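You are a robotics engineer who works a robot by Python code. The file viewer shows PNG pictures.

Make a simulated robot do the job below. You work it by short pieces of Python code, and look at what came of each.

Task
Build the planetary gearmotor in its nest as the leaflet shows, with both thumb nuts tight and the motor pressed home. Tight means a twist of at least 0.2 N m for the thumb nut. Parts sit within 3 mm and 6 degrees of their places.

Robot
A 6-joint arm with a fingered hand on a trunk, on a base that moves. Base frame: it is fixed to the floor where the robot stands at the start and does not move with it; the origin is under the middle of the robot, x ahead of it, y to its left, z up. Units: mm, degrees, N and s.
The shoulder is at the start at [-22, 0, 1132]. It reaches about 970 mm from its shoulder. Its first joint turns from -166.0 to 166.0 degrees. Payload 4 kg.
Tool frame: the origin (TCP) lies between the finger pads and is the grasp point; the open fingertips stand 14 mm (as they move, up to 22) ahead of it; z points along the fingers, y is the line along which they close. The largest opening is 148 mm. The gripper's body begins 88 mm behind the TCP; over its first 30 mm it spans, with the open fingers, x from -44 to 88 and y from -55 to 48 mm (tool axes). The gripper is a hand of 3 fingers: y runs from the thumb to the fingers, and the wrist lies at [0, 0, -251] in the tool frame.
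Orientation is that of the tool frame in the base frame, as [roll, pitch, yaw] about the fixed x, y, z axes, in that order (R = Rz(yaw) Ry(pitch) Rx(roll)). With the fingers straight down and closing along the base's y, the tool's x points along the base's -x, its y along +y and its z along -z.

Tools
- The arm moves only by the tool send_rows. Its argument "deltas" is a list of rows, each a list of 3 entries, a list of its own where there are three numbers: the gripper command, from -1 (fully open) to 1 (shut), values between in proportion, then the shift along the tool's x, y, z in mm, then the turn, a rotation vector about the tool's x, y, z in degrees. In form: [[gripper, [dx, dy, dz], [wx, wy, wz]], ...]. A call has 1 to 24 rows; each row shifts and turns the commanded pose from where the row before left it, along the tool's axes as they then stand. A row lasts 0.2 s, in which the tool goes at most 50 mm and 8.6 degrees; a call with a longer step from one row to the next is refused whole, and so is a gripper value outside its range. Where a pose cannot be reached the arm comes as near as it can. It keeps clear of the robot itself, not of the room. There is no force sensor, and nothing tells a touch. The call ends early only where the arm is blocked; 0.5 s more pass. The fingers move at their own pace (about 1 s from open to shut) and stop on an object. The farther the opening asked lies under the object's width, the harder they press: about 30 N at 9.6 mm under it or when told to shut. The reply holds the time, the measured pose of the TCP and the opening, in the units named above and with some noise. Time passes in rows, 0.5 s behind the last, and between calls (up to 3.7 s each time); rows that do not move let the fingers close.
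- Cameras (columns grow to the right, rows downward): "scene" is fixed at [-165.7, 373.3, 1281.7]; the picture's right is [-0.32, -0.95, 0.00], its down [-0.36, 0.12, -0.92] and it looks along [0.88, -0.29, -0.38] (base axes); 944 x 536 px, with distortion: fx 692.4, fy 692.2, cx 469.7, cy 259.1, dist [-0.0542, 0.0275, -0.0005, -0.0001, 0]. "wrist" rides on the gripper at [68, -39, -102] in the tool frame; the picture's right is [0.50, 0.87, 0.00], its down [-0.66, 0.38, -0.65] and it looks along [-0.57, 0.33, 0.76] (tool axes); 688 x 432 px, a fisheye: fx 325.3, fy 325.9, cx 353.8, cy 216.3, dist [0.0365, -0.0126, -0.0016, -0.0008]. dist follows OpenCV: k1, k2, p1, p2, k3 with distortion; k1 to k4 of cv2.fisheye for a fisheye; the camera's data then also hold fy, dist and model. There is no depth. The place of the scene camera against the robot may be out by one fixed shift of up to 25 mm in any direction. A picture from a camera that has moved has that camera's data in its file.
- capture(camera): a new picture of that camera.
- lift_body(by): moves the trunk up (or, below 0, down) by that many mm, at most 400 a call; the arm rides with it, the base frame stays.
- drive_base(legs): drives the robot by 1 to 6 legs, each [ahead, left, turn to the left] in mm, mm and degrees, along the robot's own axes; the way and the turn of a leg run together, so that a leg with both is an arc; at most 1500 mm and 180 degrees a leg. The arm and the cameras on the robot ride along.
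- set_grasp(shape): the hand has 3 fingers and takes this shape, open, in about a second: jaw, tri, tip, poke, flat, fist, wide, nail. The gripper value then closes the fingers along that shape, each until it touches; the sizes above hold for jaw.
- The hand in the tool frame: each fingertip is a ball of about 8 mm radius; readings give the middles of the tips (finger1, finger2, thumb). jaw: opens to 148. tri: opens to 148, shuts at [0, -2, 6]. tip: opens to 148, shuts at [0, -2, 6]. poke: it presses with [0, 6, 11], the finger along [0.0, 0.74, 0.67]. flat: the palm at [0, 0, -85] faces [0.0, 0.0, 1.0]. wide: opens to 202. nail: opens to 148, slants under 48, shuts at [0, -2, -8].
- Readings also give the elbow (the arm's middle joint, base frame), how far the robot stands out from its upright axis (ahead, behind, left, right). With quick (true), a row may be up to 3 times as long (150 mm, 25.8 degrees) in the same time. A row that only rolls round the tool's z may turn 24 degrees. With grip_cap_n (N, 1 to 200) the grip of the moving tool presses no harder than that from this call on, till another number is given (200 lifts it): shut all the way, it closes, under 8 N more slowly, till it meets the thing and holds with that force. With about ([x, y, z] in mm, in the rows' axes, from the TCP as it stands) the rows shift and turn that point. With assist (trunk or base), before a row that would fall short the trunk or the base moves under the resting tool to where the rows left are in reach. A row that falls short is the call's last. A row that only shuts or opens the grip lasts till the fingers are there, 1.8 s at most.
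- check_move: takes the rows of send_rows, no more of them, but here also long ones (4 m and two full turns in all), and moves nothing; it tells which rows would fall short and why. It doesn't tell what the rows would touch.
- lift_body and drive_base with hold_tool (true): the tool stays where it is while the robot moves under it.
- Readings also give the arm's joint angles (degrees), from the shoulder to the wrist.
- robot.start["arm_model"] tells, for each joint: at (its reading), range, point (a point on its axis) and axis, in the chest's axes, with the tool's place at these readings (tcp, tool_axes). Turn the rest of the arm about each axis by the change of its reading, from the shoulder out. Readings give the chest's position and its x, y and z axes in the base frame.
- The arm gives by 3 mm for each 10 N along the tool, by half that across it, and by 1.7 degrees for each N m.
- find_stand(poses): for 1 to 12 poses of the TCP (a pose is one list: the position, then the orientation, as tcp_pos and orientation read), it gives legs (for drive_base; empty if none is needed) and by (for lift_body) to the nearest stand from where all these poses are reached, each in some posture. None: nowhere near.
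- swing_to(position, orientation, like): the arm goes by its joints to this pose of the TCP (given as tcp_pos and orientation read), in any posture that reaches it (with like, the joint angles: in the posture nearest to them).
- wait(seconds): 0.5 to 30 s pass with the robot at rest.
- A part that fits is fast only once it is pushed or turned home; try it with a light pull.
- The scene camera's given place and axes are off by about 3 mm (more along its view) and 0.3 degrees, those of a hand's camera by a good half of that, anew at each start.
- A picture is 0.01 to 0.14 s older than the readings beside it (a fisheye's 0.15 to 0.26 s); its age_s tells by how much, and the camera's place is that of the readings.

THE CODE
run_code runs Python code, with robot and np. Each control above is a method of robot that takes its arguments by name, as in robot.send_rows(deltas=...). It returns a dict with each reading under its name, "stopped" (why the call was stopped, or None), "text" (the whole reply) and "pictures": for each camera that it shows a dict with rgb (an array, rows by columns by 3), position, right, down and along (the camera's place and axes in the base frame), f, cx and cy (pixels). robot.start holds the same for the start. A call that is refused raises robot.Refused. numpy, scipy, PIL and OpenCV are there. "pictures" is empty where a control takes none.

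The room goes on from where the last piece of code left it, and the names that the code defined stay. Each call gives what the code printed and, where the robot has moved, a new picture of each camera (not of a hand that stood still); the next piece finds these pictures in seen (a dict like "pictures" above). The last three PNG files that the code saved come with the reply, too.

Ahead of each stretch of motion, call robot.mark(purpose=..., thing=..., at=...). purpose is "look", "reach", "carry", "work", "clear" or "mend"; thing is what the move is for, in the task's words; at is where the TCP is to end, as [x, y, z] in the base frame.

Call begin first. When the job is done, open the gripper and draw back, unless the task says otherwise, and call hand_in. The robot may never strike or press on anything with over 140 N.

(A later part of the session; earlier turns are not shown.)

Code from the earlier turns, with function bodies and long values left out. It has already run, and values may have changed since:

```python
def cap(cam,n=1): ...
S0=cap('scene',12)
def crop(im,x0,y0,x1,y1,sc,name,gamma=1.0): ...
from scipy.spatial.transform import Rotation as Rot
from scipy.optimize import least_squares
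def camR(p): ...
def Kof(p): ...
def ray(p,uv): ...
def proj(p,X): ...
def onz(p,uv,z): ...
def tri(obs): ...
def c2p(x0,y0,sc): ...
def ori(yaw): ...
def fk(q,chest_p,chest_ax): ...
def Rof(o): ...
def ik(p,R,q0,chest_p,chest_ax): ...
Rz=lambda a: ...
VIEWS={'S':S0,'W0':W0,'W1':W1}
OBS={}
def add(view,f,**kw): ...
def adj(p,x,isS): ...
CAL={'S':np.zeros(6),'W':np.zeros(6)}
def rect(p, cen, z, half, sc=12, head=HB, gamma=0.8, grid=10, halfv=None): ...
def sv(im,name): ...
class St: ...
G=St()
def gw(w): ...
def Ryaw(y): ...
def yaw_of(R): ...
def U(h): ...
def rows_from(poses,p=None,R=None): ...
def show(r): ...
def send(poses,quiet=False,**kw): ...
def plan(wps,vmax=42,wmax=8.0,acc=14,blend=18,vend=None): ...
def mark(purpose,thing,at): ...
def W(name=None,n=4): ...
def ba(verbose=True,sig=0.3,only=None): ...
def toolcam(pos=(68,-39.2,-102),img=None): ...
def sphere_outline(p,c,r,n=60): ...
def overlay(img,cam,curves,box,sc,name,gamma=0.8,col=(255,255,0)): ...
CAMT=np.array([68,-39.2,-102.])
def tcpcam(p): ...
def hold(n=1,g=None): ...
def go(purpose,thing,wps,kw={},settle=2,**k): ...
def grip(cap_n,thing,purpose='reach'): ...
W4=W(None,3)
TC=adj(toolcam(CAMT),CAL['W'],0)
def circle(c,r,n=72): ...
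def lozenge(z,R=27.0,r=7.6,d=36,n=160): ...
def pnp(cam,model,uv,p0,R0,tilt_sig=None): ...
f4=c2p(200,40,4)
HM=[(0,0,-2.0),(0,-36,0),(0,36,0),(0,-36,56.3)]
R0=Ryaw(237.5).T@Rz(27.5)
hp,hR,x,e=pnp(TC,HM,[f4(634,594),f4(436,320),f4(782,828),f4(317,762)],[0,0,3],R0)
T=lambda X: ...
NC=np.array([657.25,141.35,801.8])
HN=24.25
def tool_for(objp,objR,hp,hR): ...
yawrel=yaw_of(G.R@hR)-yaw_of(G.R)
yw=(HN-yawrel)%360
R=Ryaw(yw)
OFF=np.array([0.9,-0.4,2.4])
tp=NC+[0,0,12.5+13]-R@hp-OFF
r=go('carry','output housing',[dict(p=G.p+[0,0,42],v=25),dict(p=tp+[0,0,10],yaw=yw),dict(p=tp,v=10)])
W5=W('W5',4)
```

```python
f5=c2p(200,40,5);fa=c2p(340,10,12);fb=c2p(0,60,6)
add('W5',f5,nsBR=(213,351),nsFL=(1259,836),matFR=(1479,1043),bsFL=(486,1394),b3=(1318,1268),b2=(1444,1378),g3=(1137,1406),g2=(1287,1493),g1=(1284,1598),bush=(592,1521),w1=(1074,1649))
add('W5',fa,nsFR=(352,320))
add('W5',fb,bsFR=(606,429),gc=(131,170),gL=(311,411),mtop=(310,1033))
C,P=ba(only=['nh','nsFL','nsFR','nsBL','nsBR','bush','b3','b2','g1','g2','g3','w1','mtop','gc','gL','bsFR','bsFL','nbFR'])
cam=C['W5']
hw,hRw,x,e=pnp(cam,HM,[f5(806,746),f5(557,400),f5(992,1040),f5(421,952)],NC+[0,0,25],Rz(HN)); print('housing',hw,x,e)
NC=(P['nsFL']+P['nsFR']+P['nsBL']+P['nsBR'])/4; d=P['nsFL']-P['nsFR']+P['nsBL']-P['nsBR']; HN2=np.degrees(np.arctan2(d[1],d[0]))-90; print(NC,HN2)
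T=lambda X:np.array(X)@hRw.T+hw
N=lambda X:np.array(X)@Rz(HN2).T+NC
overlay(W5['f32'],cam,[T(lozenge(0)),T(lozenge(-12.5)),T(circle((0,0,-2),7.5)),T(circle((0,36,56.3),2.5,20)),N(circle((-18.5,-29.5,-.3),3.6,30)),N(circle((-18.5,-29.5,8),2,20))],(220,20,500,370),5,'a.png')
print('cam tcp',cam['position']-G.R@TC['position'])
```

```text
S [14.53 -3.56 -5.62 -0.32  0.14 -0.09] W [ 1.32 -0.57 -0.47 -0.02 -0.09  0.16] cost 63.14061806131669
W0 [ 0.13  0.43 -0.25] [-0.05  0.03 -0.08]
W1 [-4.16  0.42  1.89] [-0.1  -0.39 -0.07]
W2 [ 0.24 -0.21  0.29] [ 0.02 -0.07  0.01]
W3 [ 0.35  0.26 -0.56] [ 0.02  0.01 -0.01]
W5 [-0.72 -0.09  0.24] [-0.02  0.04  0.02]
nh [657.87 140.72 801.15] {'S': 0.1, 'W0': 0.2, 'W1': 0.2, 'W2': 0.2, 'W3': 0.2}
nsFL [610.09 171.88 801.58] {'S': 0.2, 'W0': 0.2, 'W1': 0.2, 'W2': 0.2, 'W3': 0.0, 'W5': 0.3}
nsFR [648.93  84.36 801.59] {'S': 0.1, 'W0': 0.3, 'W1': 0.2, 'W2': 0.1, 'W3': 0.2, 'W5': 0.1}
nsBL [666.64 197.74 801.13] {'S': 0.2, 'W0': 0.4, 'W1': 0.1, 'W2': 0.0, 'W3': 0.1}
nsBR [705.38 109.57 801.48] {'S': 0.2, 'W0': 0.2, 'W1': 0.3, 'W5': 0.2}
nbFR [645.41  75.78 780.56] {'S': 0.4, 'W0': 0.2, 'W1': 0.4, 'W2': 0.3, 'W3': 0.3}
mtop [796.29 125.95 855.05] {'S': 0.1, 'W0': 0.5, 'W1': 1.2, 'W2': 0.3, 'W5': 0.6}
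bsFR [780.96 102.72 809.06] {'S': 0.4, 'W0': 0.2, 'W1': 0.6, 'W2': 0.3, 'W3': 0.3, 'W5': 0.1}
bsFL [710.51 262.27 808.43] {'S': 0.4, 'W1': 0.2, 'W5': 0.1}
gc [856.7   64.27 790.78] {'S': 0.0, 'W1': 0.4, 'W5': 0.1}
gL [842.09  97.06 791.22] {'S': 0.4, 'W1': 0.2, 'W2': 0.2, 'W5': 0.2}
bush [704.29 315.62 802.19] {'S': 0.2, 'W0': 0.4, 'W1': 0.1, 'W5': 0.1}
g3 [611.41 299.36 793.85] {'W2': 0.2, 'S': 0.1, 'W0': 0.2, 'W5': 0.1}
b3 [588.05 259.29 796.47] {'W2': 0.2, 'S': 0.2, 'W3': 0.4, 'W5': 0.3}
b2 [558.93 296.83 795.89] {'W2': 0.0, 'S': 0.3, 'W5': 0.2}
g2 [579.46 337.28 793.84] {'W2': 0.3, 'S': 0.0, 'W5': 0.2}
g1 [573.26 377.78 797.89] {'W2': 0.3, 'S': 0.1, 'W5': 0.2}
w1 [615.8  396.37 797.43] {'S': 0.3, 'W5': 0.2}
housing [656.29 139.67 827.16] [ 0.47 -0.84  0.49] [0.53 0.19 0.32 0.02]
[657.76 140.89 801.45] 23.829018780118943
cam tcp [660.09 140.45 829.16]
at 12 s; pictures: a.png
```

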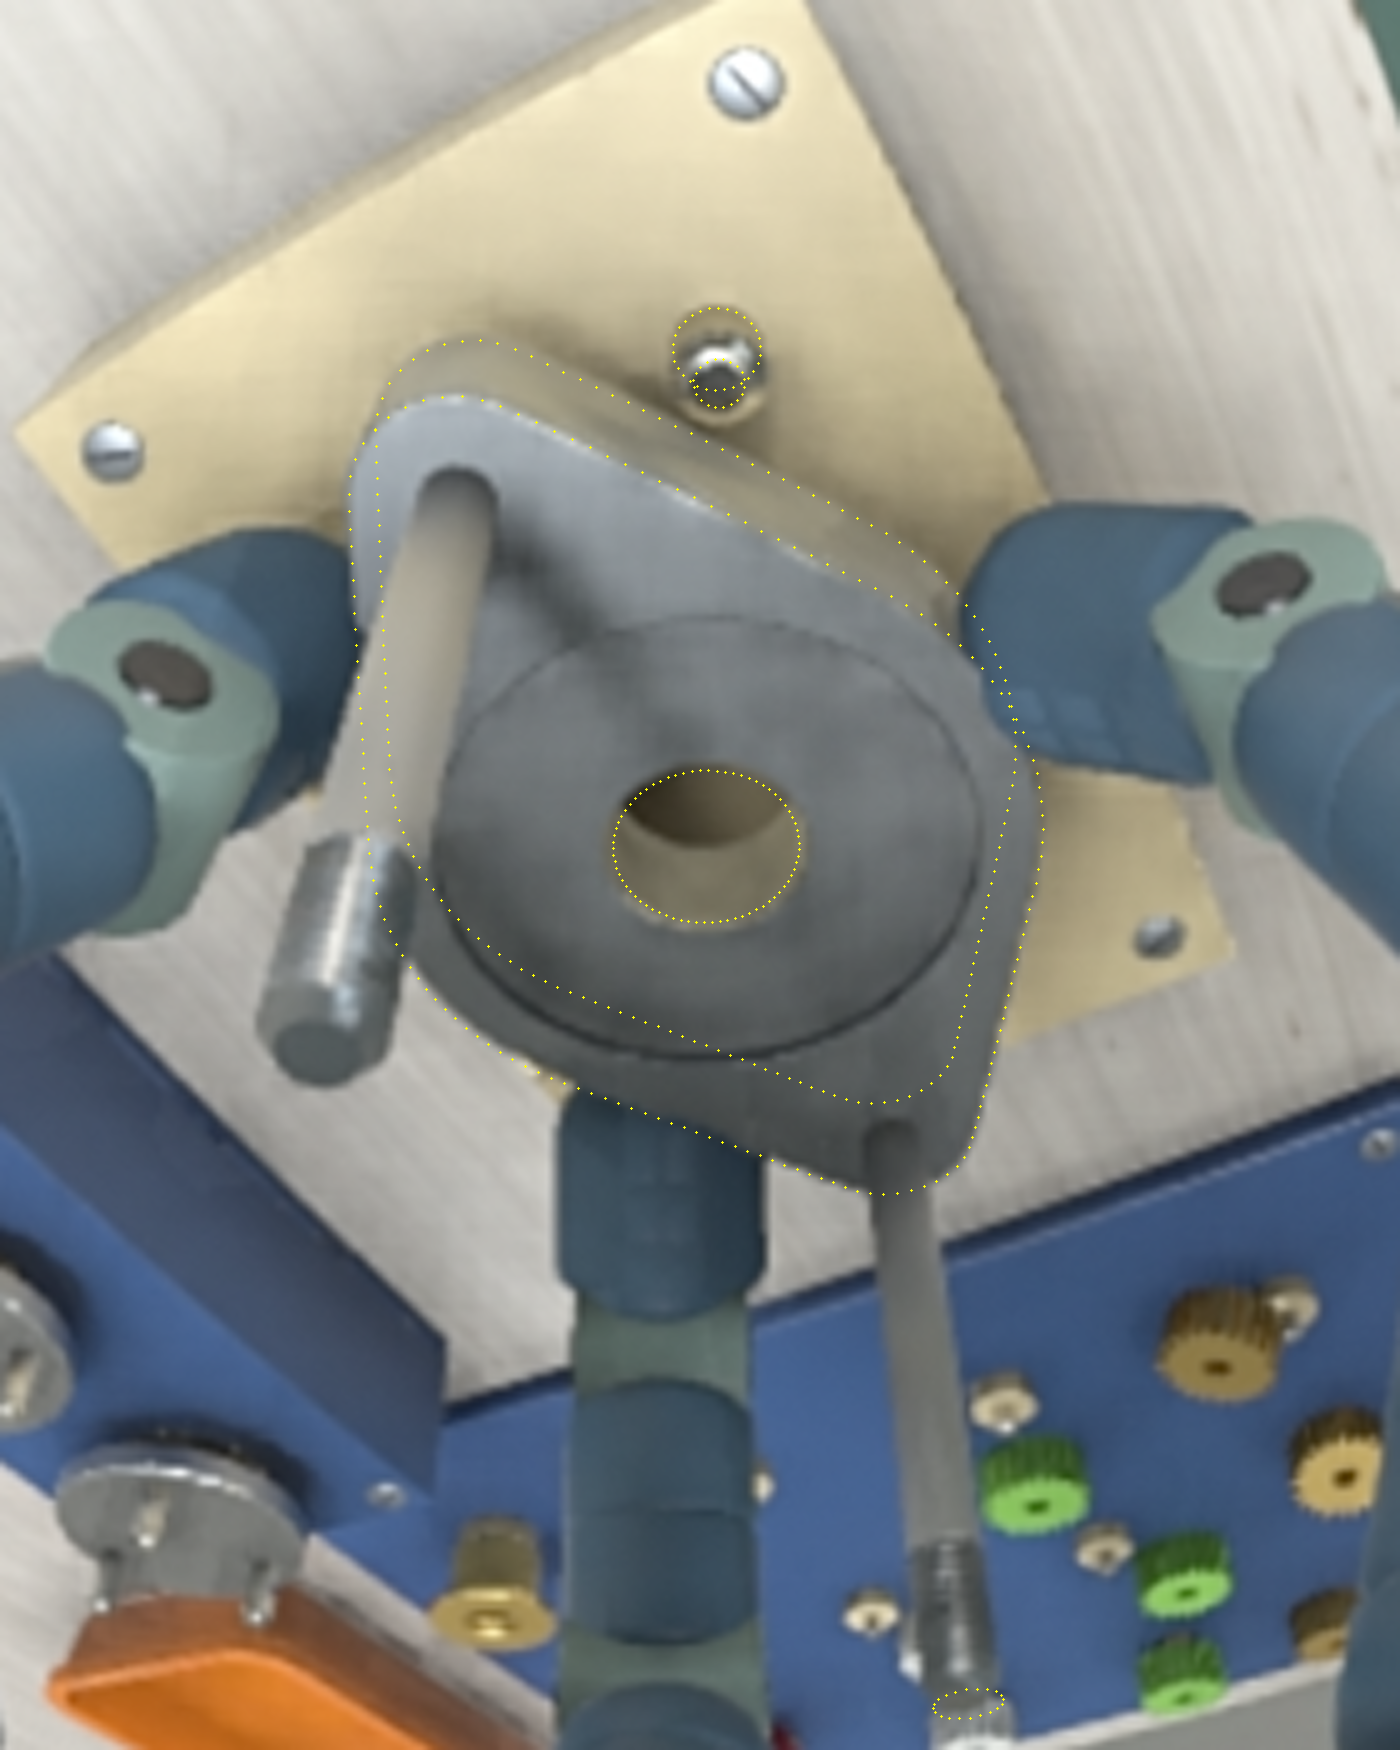

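```python
HN=23.9
d=np.array([657.8,140.8,0])-[hw[0],hw[1],0]
y1=yaw_of(G.R)-0.85
r=go('carry','output housing',[dict(p=G.p+d+[0,0,-2.5],yaw=y1,v=3),dict(p=G.p+d+[0,0,-7.6],v=3)],settle=1)
mark('clear','output housing',G.p)
r=send(hold(1,gw(68))+hold(1,gw(68)))
W6=W('W6',3);crop(W6['f32'],200,10,520,380,4,'a.png',0.9)
S=cap('scene',4);crop(S['f32'],370,270,500,385,9,'b.png',0.9)
```

```text
t 12.8 tcp [660.1 142.4 824.3] cmd [660.49 143.49 820.38] err [-0.39 -1.09  3.92] rot err [ 0.21 -0.4   0.28] yaw 234.2 w 52.5 stopped None
   tips [[31.0, 17.5, 6.3], [-28.7, 18.1, 4.6], [0.2, -31.2, 4.5]] q [-5.7, 36.8, 0.0, 112.1, -1.5, 23.6, -112.7]
t 14.1 tcp [659.2 141.6 822.2] cmd [660.49 143.49 820.38] err [-1.29 -1.89  1.82] rot err [-0.06 -0.08  0.18] yaw 234.2 w 68.6 stopped None
   tips [[36.4, 20.2, 5.8], [-36.9, 21.1, 6.1], [-0.4, -41.8, 6.4]] q [-5.8, 37.1, 0.0, 112.0, -1.9, 23.6, -112.2]
at 14 s; pictures: scene, wrist, a.png, b.png
```

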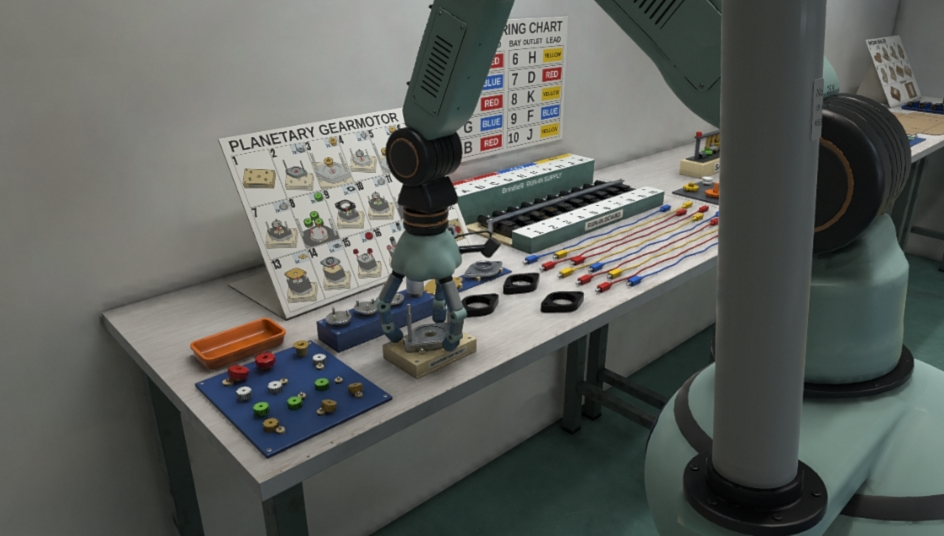

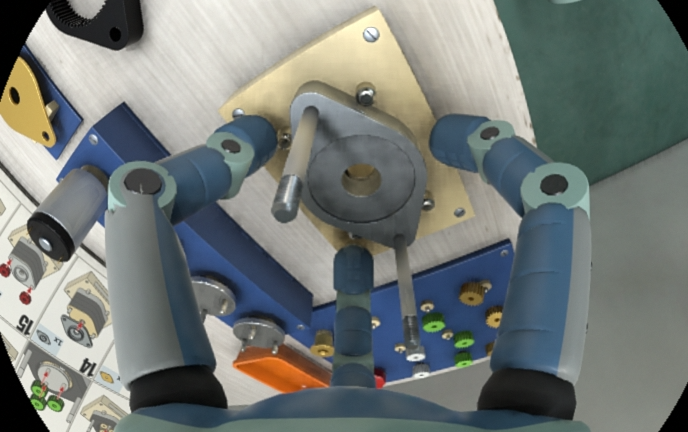

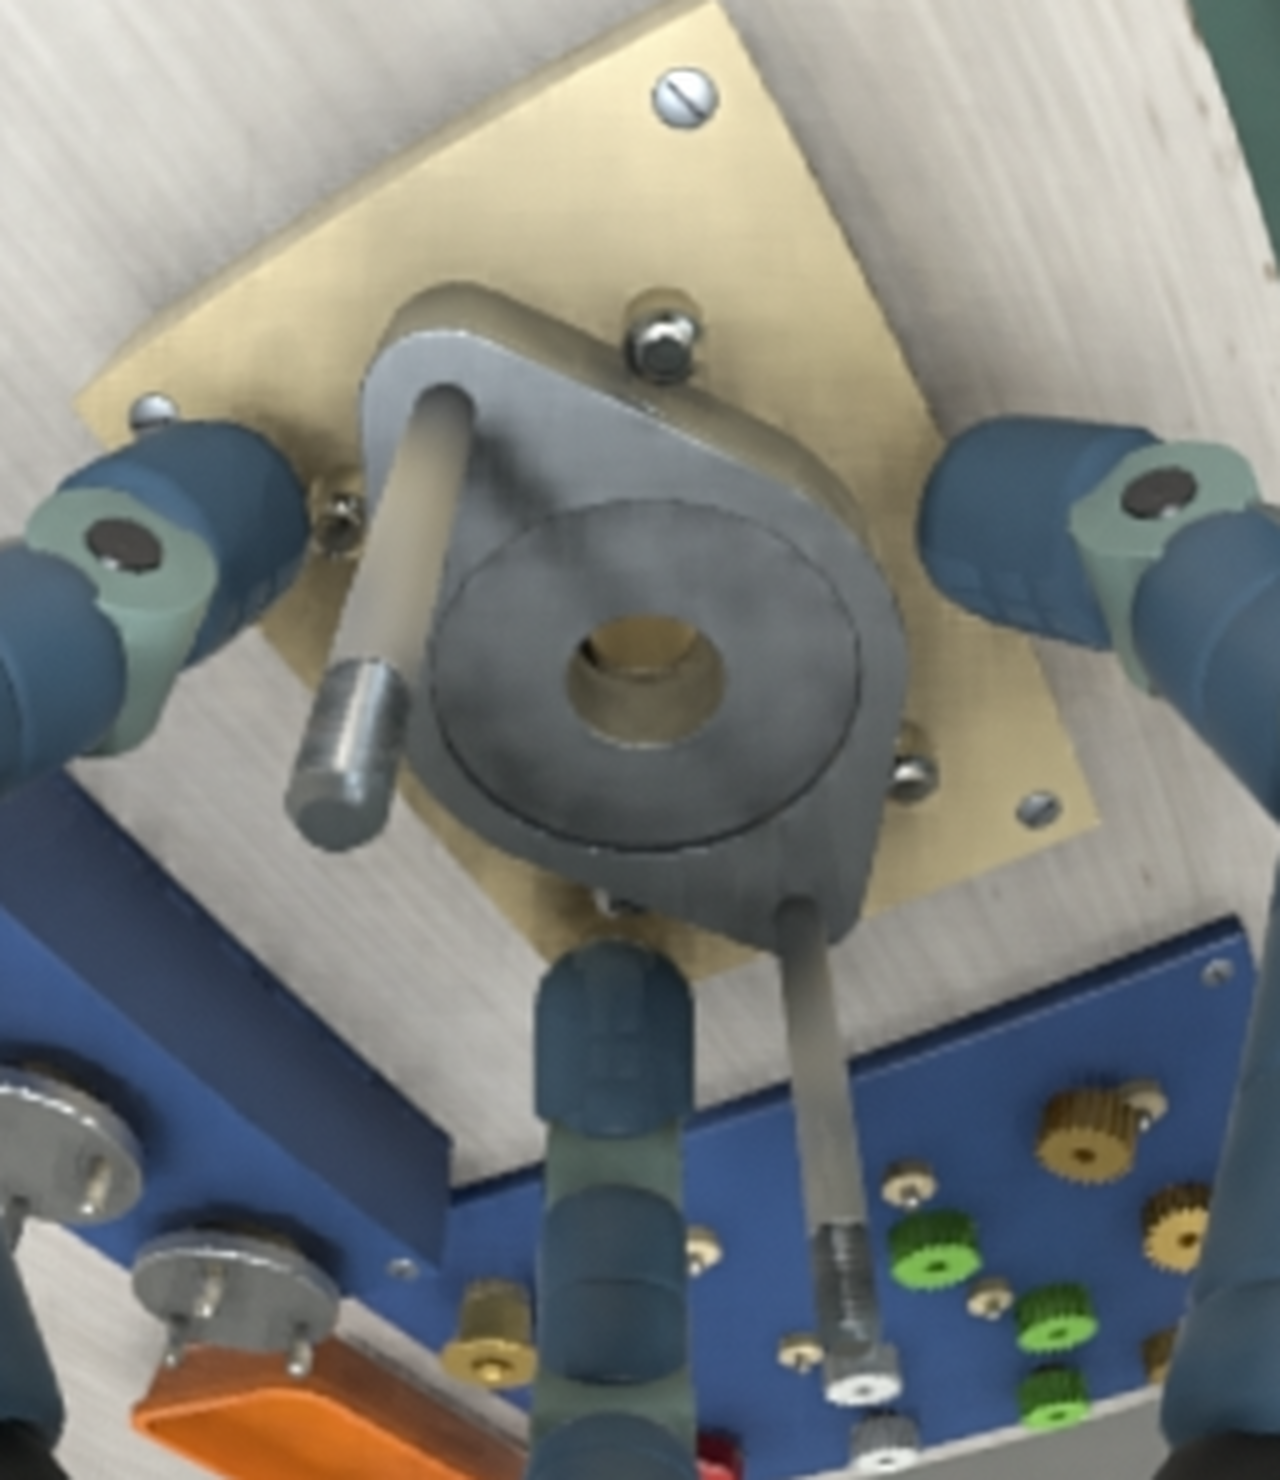

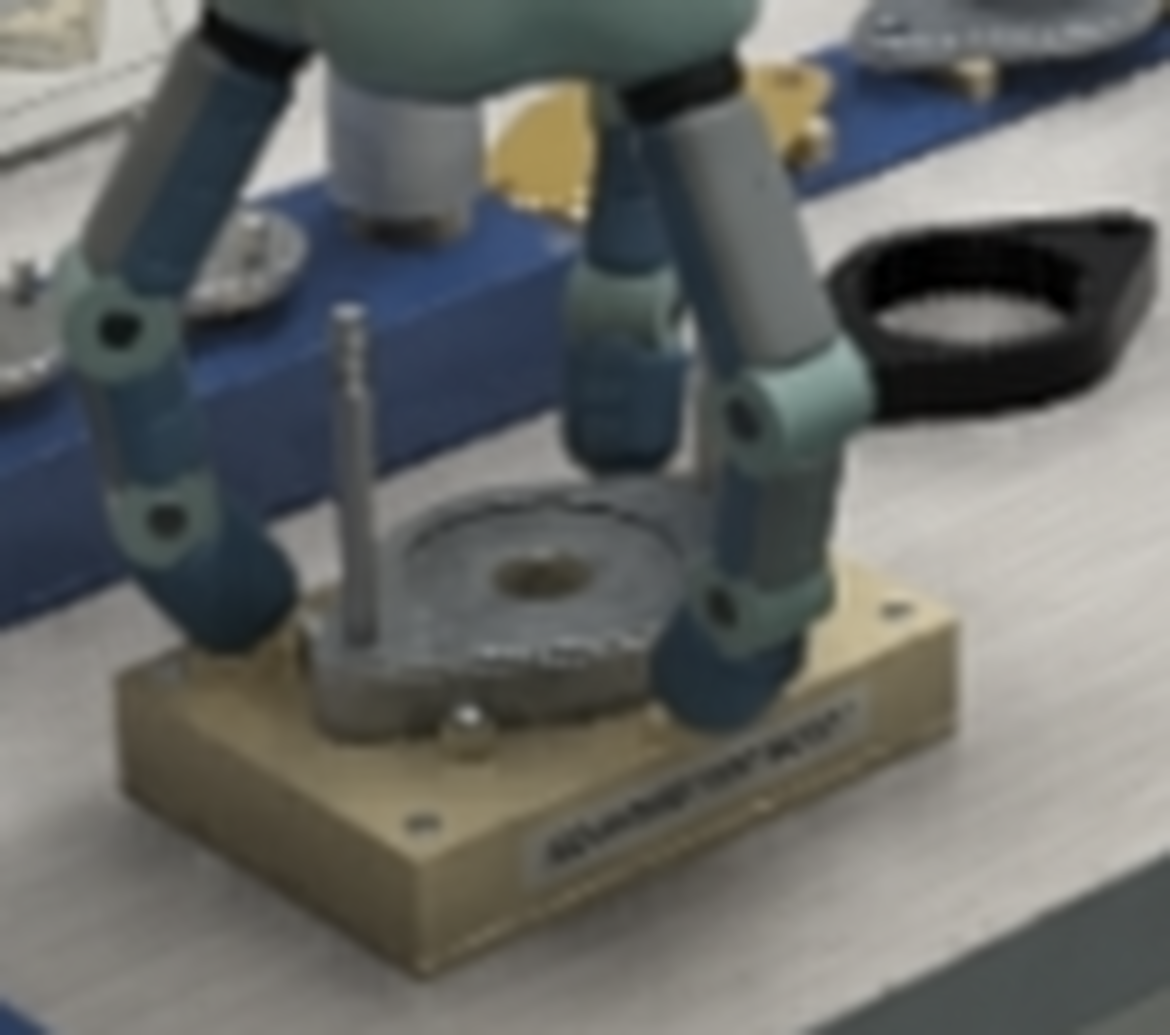

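```python
f6=c2p(200,10,4)
add('W6',f6,nsFR=(685,98),nsFL=(1038,810),matFR=(1217,972),bsFL=(402,1268),b3=(1085,1156),g3=(937,1266),g2=(1057,1334),g1=(1053,1416),bush=(490,1363),w2=(865,1390),w1=(885,1459),b2=(1188,1240))
def locate(p,obs,ps=1.0,rs=0.1):
    """refine one wrist view against known points"""
    q0=adj(p,CAL['W'],0); X=np.array([o[0] for o in obs]);uv=np.array([o[1] for o in obs])
    s=least_squares(lambda x:np.r_[((proj(adj(q0,x,0),X)-uv)/.3).ravel(),x[:3]/ps,x[3:]/rs],np.zeros(6),loss='soft_l1',f_scale=2)
    q=adj(q0,s.x,0); print('  loc shift',q['position']-q0['position'],s.x[3:],'res',np.linalg.norm(proj(q,X)-uv,axis=1).round(2)); return q
cam=locate(W6,[(P[k],OBS[k]['W6']) for k in OBS if 'W6' in OBS[k]])
hw,hRw,x,e=pnp(cam,HM,[f6(646,681),f6(445,410),f6(797,915),f6(331,821)],NC+[0,0,12],Rz(HN)); print('housing',hw,x,e)
assert abs(hw[2]-813.8)<1.5
BUSH=P['bush'].copy()
mark('clear','output housing',G.p+[0,0,72])
ps=plan([dict(p=G.p+[0,0,78],v=35,b=14),dict(p=[680,230,900],yaw=218,w=50),dict(p=[BUSH[0]-1,BUSH[1]+1,850],yaw=204,w=36)])
mark('reach','bush',ps[-1][0]); r=send(ps+[ps[-1]]*3)
W7=W('W7',4);print(tcpcam(W7))
crop(W7['f32'],200,20,520,380,5,'a.png',0.9)
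```

```text
loc shift [ 0.26  1.29 -0.84] [-0.14  0.01 -0.04] res [0.11 0.01 0.4  0.56 0.22 0.3  0.23 0.31 0.1  0.76 0.59 0.19]
housing [657.51 140.06 815.53] [ 0.29 -0.26  0.86] [0.56 0.21 0.34 0.02]
Traceback (most recent call last):
  File "code24", line 11, in <module>
    assert abs(hw[2]-813.8)<1.5
           ^^^^^^^^^^^^^^^^^^^^
AssertionError
at 14 s; pictures: none, as the robot has not moved
```

```python
fs=c2p(370,270,9)
VIEWS['S']=S0
add('W6',f6,Hc=(646,681),HsR=(445,410),HsL=(797,915),HtR=(331,821))
add('S',fs,Hc=(543,575),HsL=(361,636),HtL=(347,309))
C,P=ba(only=['Hc','HsL','hc','hsL','hsR','htR','htL','nh','nsFL','nsFR','nbFR'])
cam=C['W6']
hw,hRw,x,e=pnp(cam,HM,[f6(646,681),f6(445,410),f6(797,915),f6(331,821)],NC+[0,0,12],Rz(HN)); print('housing',hw,x,e)
T=lambda X:np.array(X)@hRw.T+hw
a=overlay(W6['f32'],cam,[T(lozenge(0)),T(lozenge(-12.5)),T(circle((0,0,-2),7.5)),T(circle((0,0,-12.5),7.5)),circle(P['nh'],6)],(260,60,460,270),7,'a.png')
b=overlay(S['f32'],C['S'],[T(lozenge(0)),T(lozenge(-12.5)),T(circle((0,0,-2),7.5)),T(circle((0,36,56.3),2.5,20))],(385,295,480,365),14,'b.png')
```

```text
S [15.18 -3.21 -3.53 -0.31  0.11 -0.11] W [ 1.89 -0.12 -0.09 -0.03 -0.06  0.12] cost 73.0167005065322
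W0 [ 0.3   0.39 -0.4 ] [-0.03  0.01 -0.08]
W1 [-4.42  0.44  1.54] [-0.09 -0.4  -0.06]
W2 [ 0.16 -0.33  0.32] [ 0.03 -0.06  0.02]
W3 [ 0.26  0.12 -0.37] [ 0.02  0.01 -0.01]
W5 [-0.82 -0.64  0.45] [0.   0.03 0.04]
W6 [ 0.18  0.74 -0.22] [-0.04  0.01 -0.02]
nh [657.16 140.57 801.66] {'S': 0.1, 'W0': 0.2, 'W1': 0.2, 'W2': 0.2, 'W3': 0.2}
nsFL [609.45 171.64 802.1 ] {'S': 0.2, 'W0': 0.2, 'W1': 0.2, 'W2': 0.2, 'W3': 0.0, 'W5': 0.3, 'W6': 0.1}
nsFR [648.3   84.32 802.13] {'S': 0.1, 'W0': 0.3, 'W1': 0.2, 'W2': 0.1, 'W3': 0.2, 'W5': 0.2, 'W6': 0.1}
nbFR [644.79  75.8  781.12] {'S': 0.4, 'W0': 0.2, 'W1': 0.4, 'W2': 0.3, 'W3': 0.3}
hc [699.41  -0.54 791.81] {'S': 0.1, 'W1': 0.2, 'W2': 0.2, 'W3': 0.2}
hsL [683.07  31.52 794.28] {'S': 0.1, 'W1': 0.2, 'W2': 0.3, 'W3': 0.2}
hsR [715.91 -32.19 793.82] {'S': 0.4, 'W1': 0.5, 'W2': 0.2, 'W3': 0.2}
htL [683.28  31.51 849.21] {'S': 0.4, 'W1': 0.6, 'W2': 0.1}
htR [715.81 -32.5  850.17] {'S': 0.4, 'W1': 0.3, 'W2': 0.1, 'W3': 0.1}
Hc [656.81 139.88 813.79] {'W6': 0.0, 'S': 0.0}
HsL [641.81 172.55 816.53] {'W6': 0.0, 'S': 0.1}
housing [656.84 139.98 816.04] [ 0.21 -0.21  0.9 ] [0.56 0.21 0.34 0.02]
at 14 s; pictures: a.png, b.png
```

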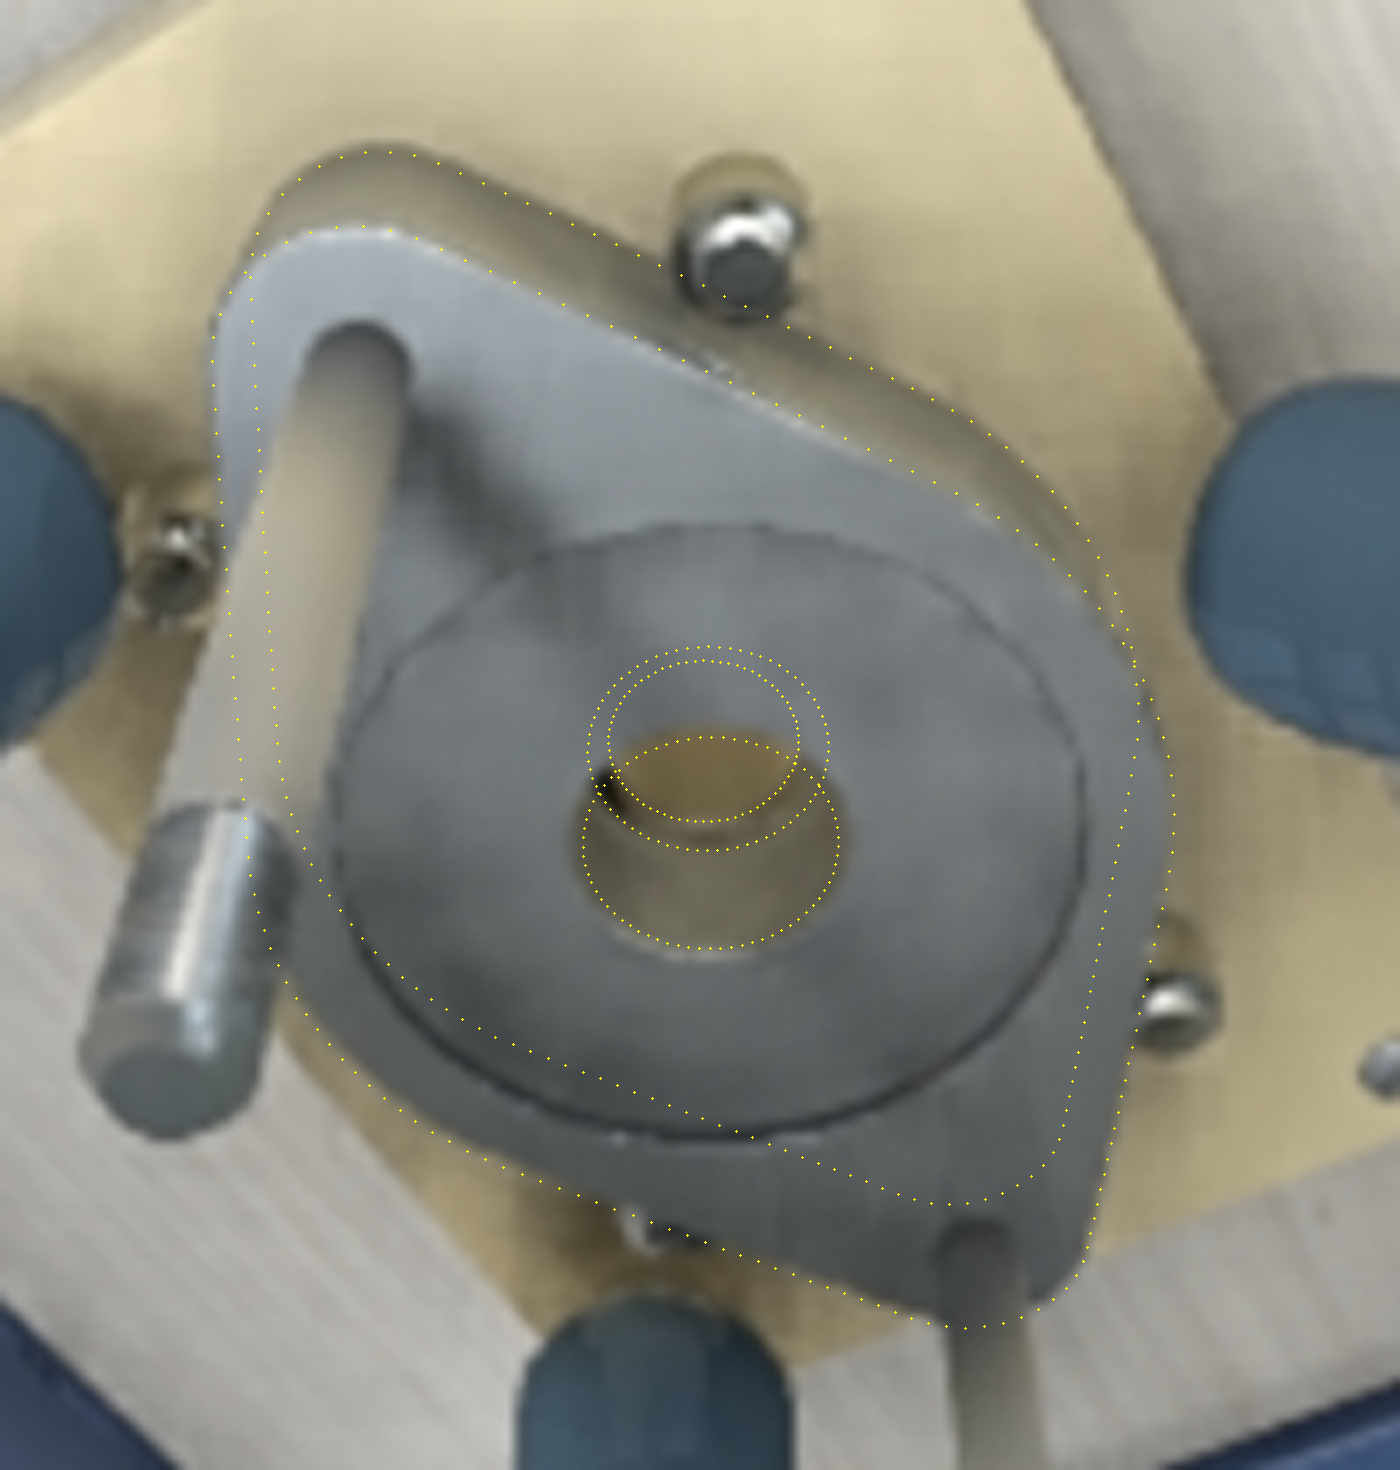

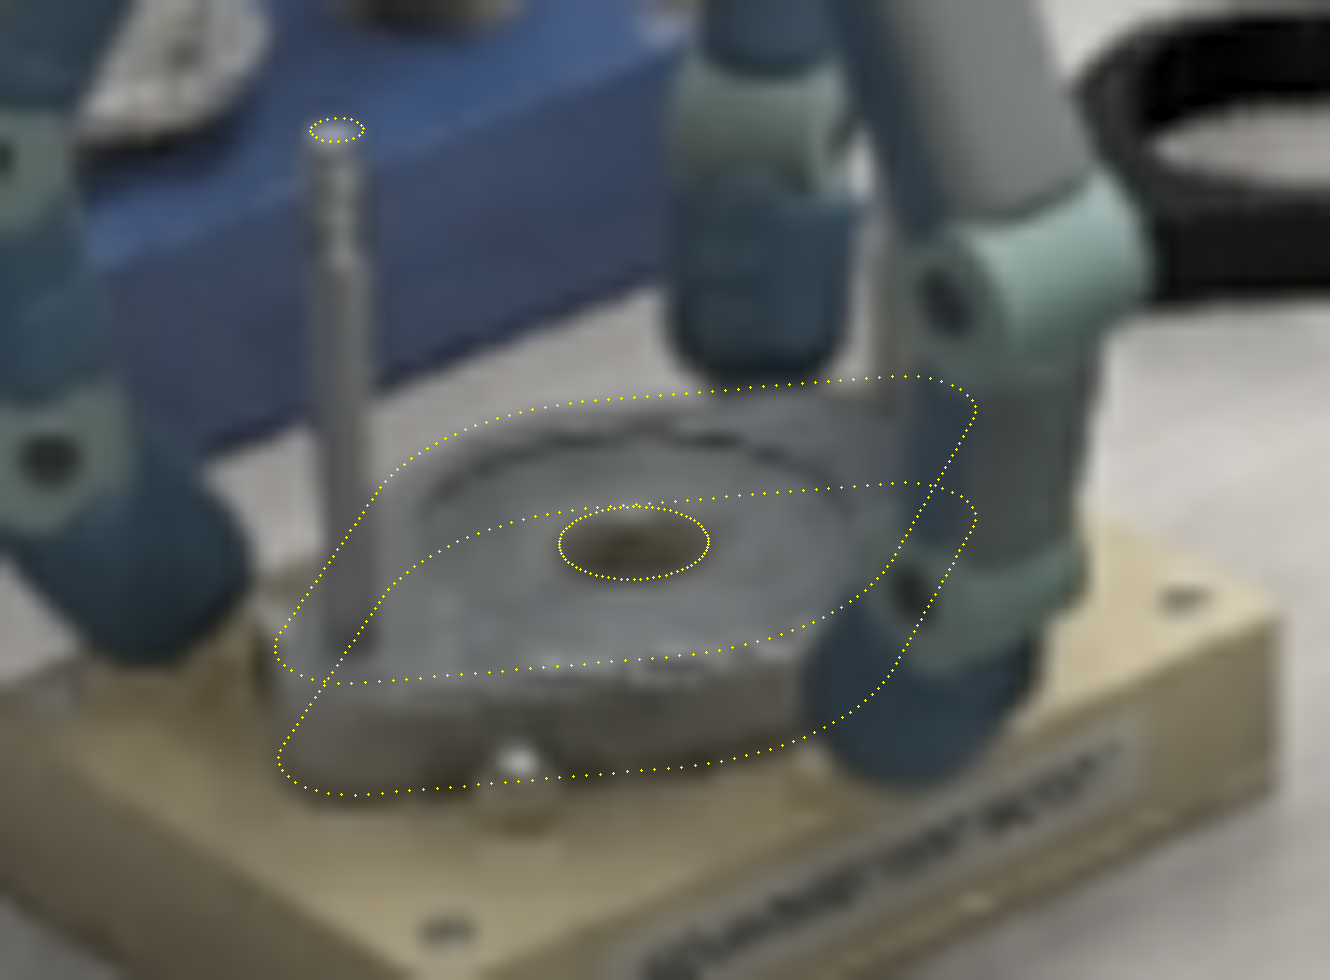

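```python
HC=np.array([656.85,139.95,815.2]); HH=24.75; HW,HRW=hw.copy(),hRw.copy()
BUSH=P['bush'].copy()
ps=plan([dict(p=G.p+[0,0,80],v=35,b=12),dict(p=[680,230,900],yaw=218,w=50),dict(p=[BUSH[0]-1,BUSH[1]+1,850],yaw=204,w=36)])
mark('reach','bush',ps[-1][0]); r=send(ps+[ps[-1]]*3)
W7=W('W7',4);print(tcpcam(W7),BUSH)
crop(W7['f32'],200,20,520,380,5,'a.png',0.9)
```

```text
t 16.9 tcp [701.7 313.5 851. ] cmd [702.53 315.99 850.  ] err [-0.83 -2.49  1.  ] rot err [-0.01 -0.22  0.3 ] yaw 204.0 w 35.4 stopped None
   tips [[22.5, 12.9, 6.2], [-21.9, 13.1, 5.6], [-0.6, -26.1, 6.0]] q [-18.1, 47.8, 0.0, 80.1, -3.4, 45.1, -69.2]
[702.98 314.57 851.5 ] [703.53 314.99 802.53]
at 17 s; pictures: scene, wrist, a.png
```

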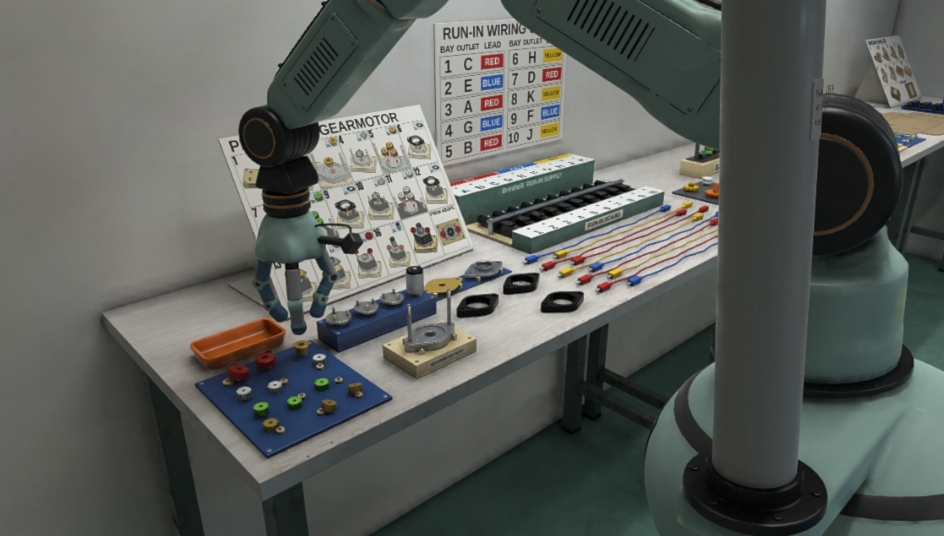

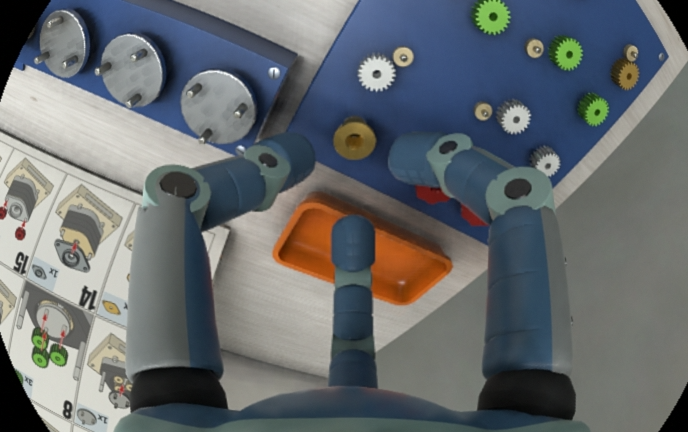

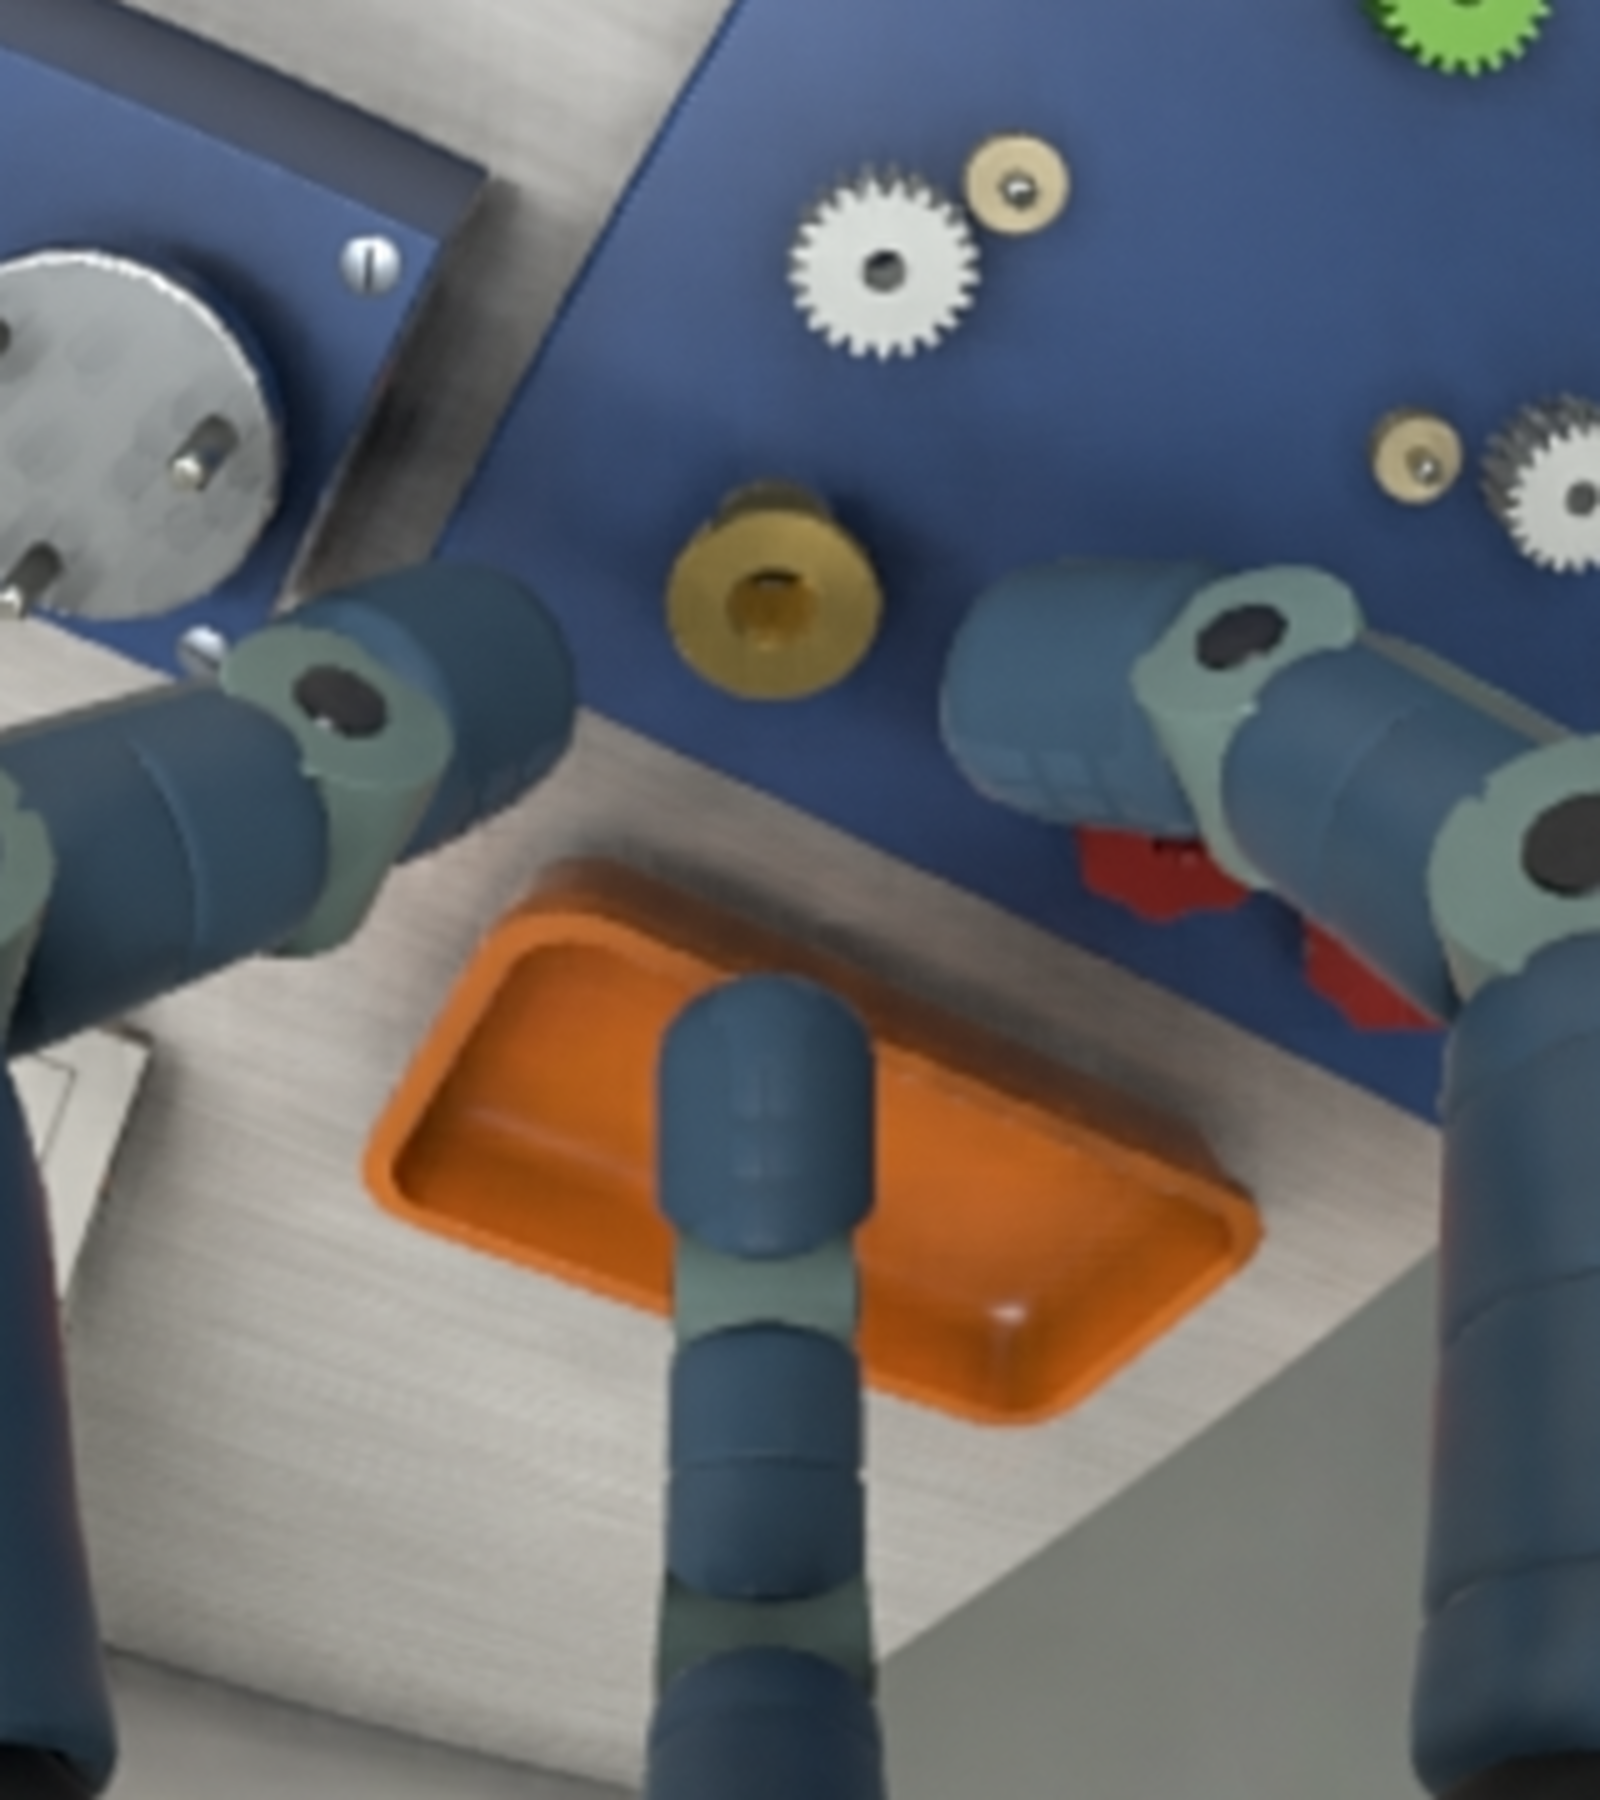

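```python
crop(W7['f32'],10,0,300,170,6,'a.png',0.9)
crop(W7['f32'],450,0,688,200,7,'b.png',0.9)
S=cap('scene',8);crop(S['f32'],315,255,435,345,13,'c.png',0.9)
```

```text
at 17 s; pictures: a.png, b.png, c.png
```

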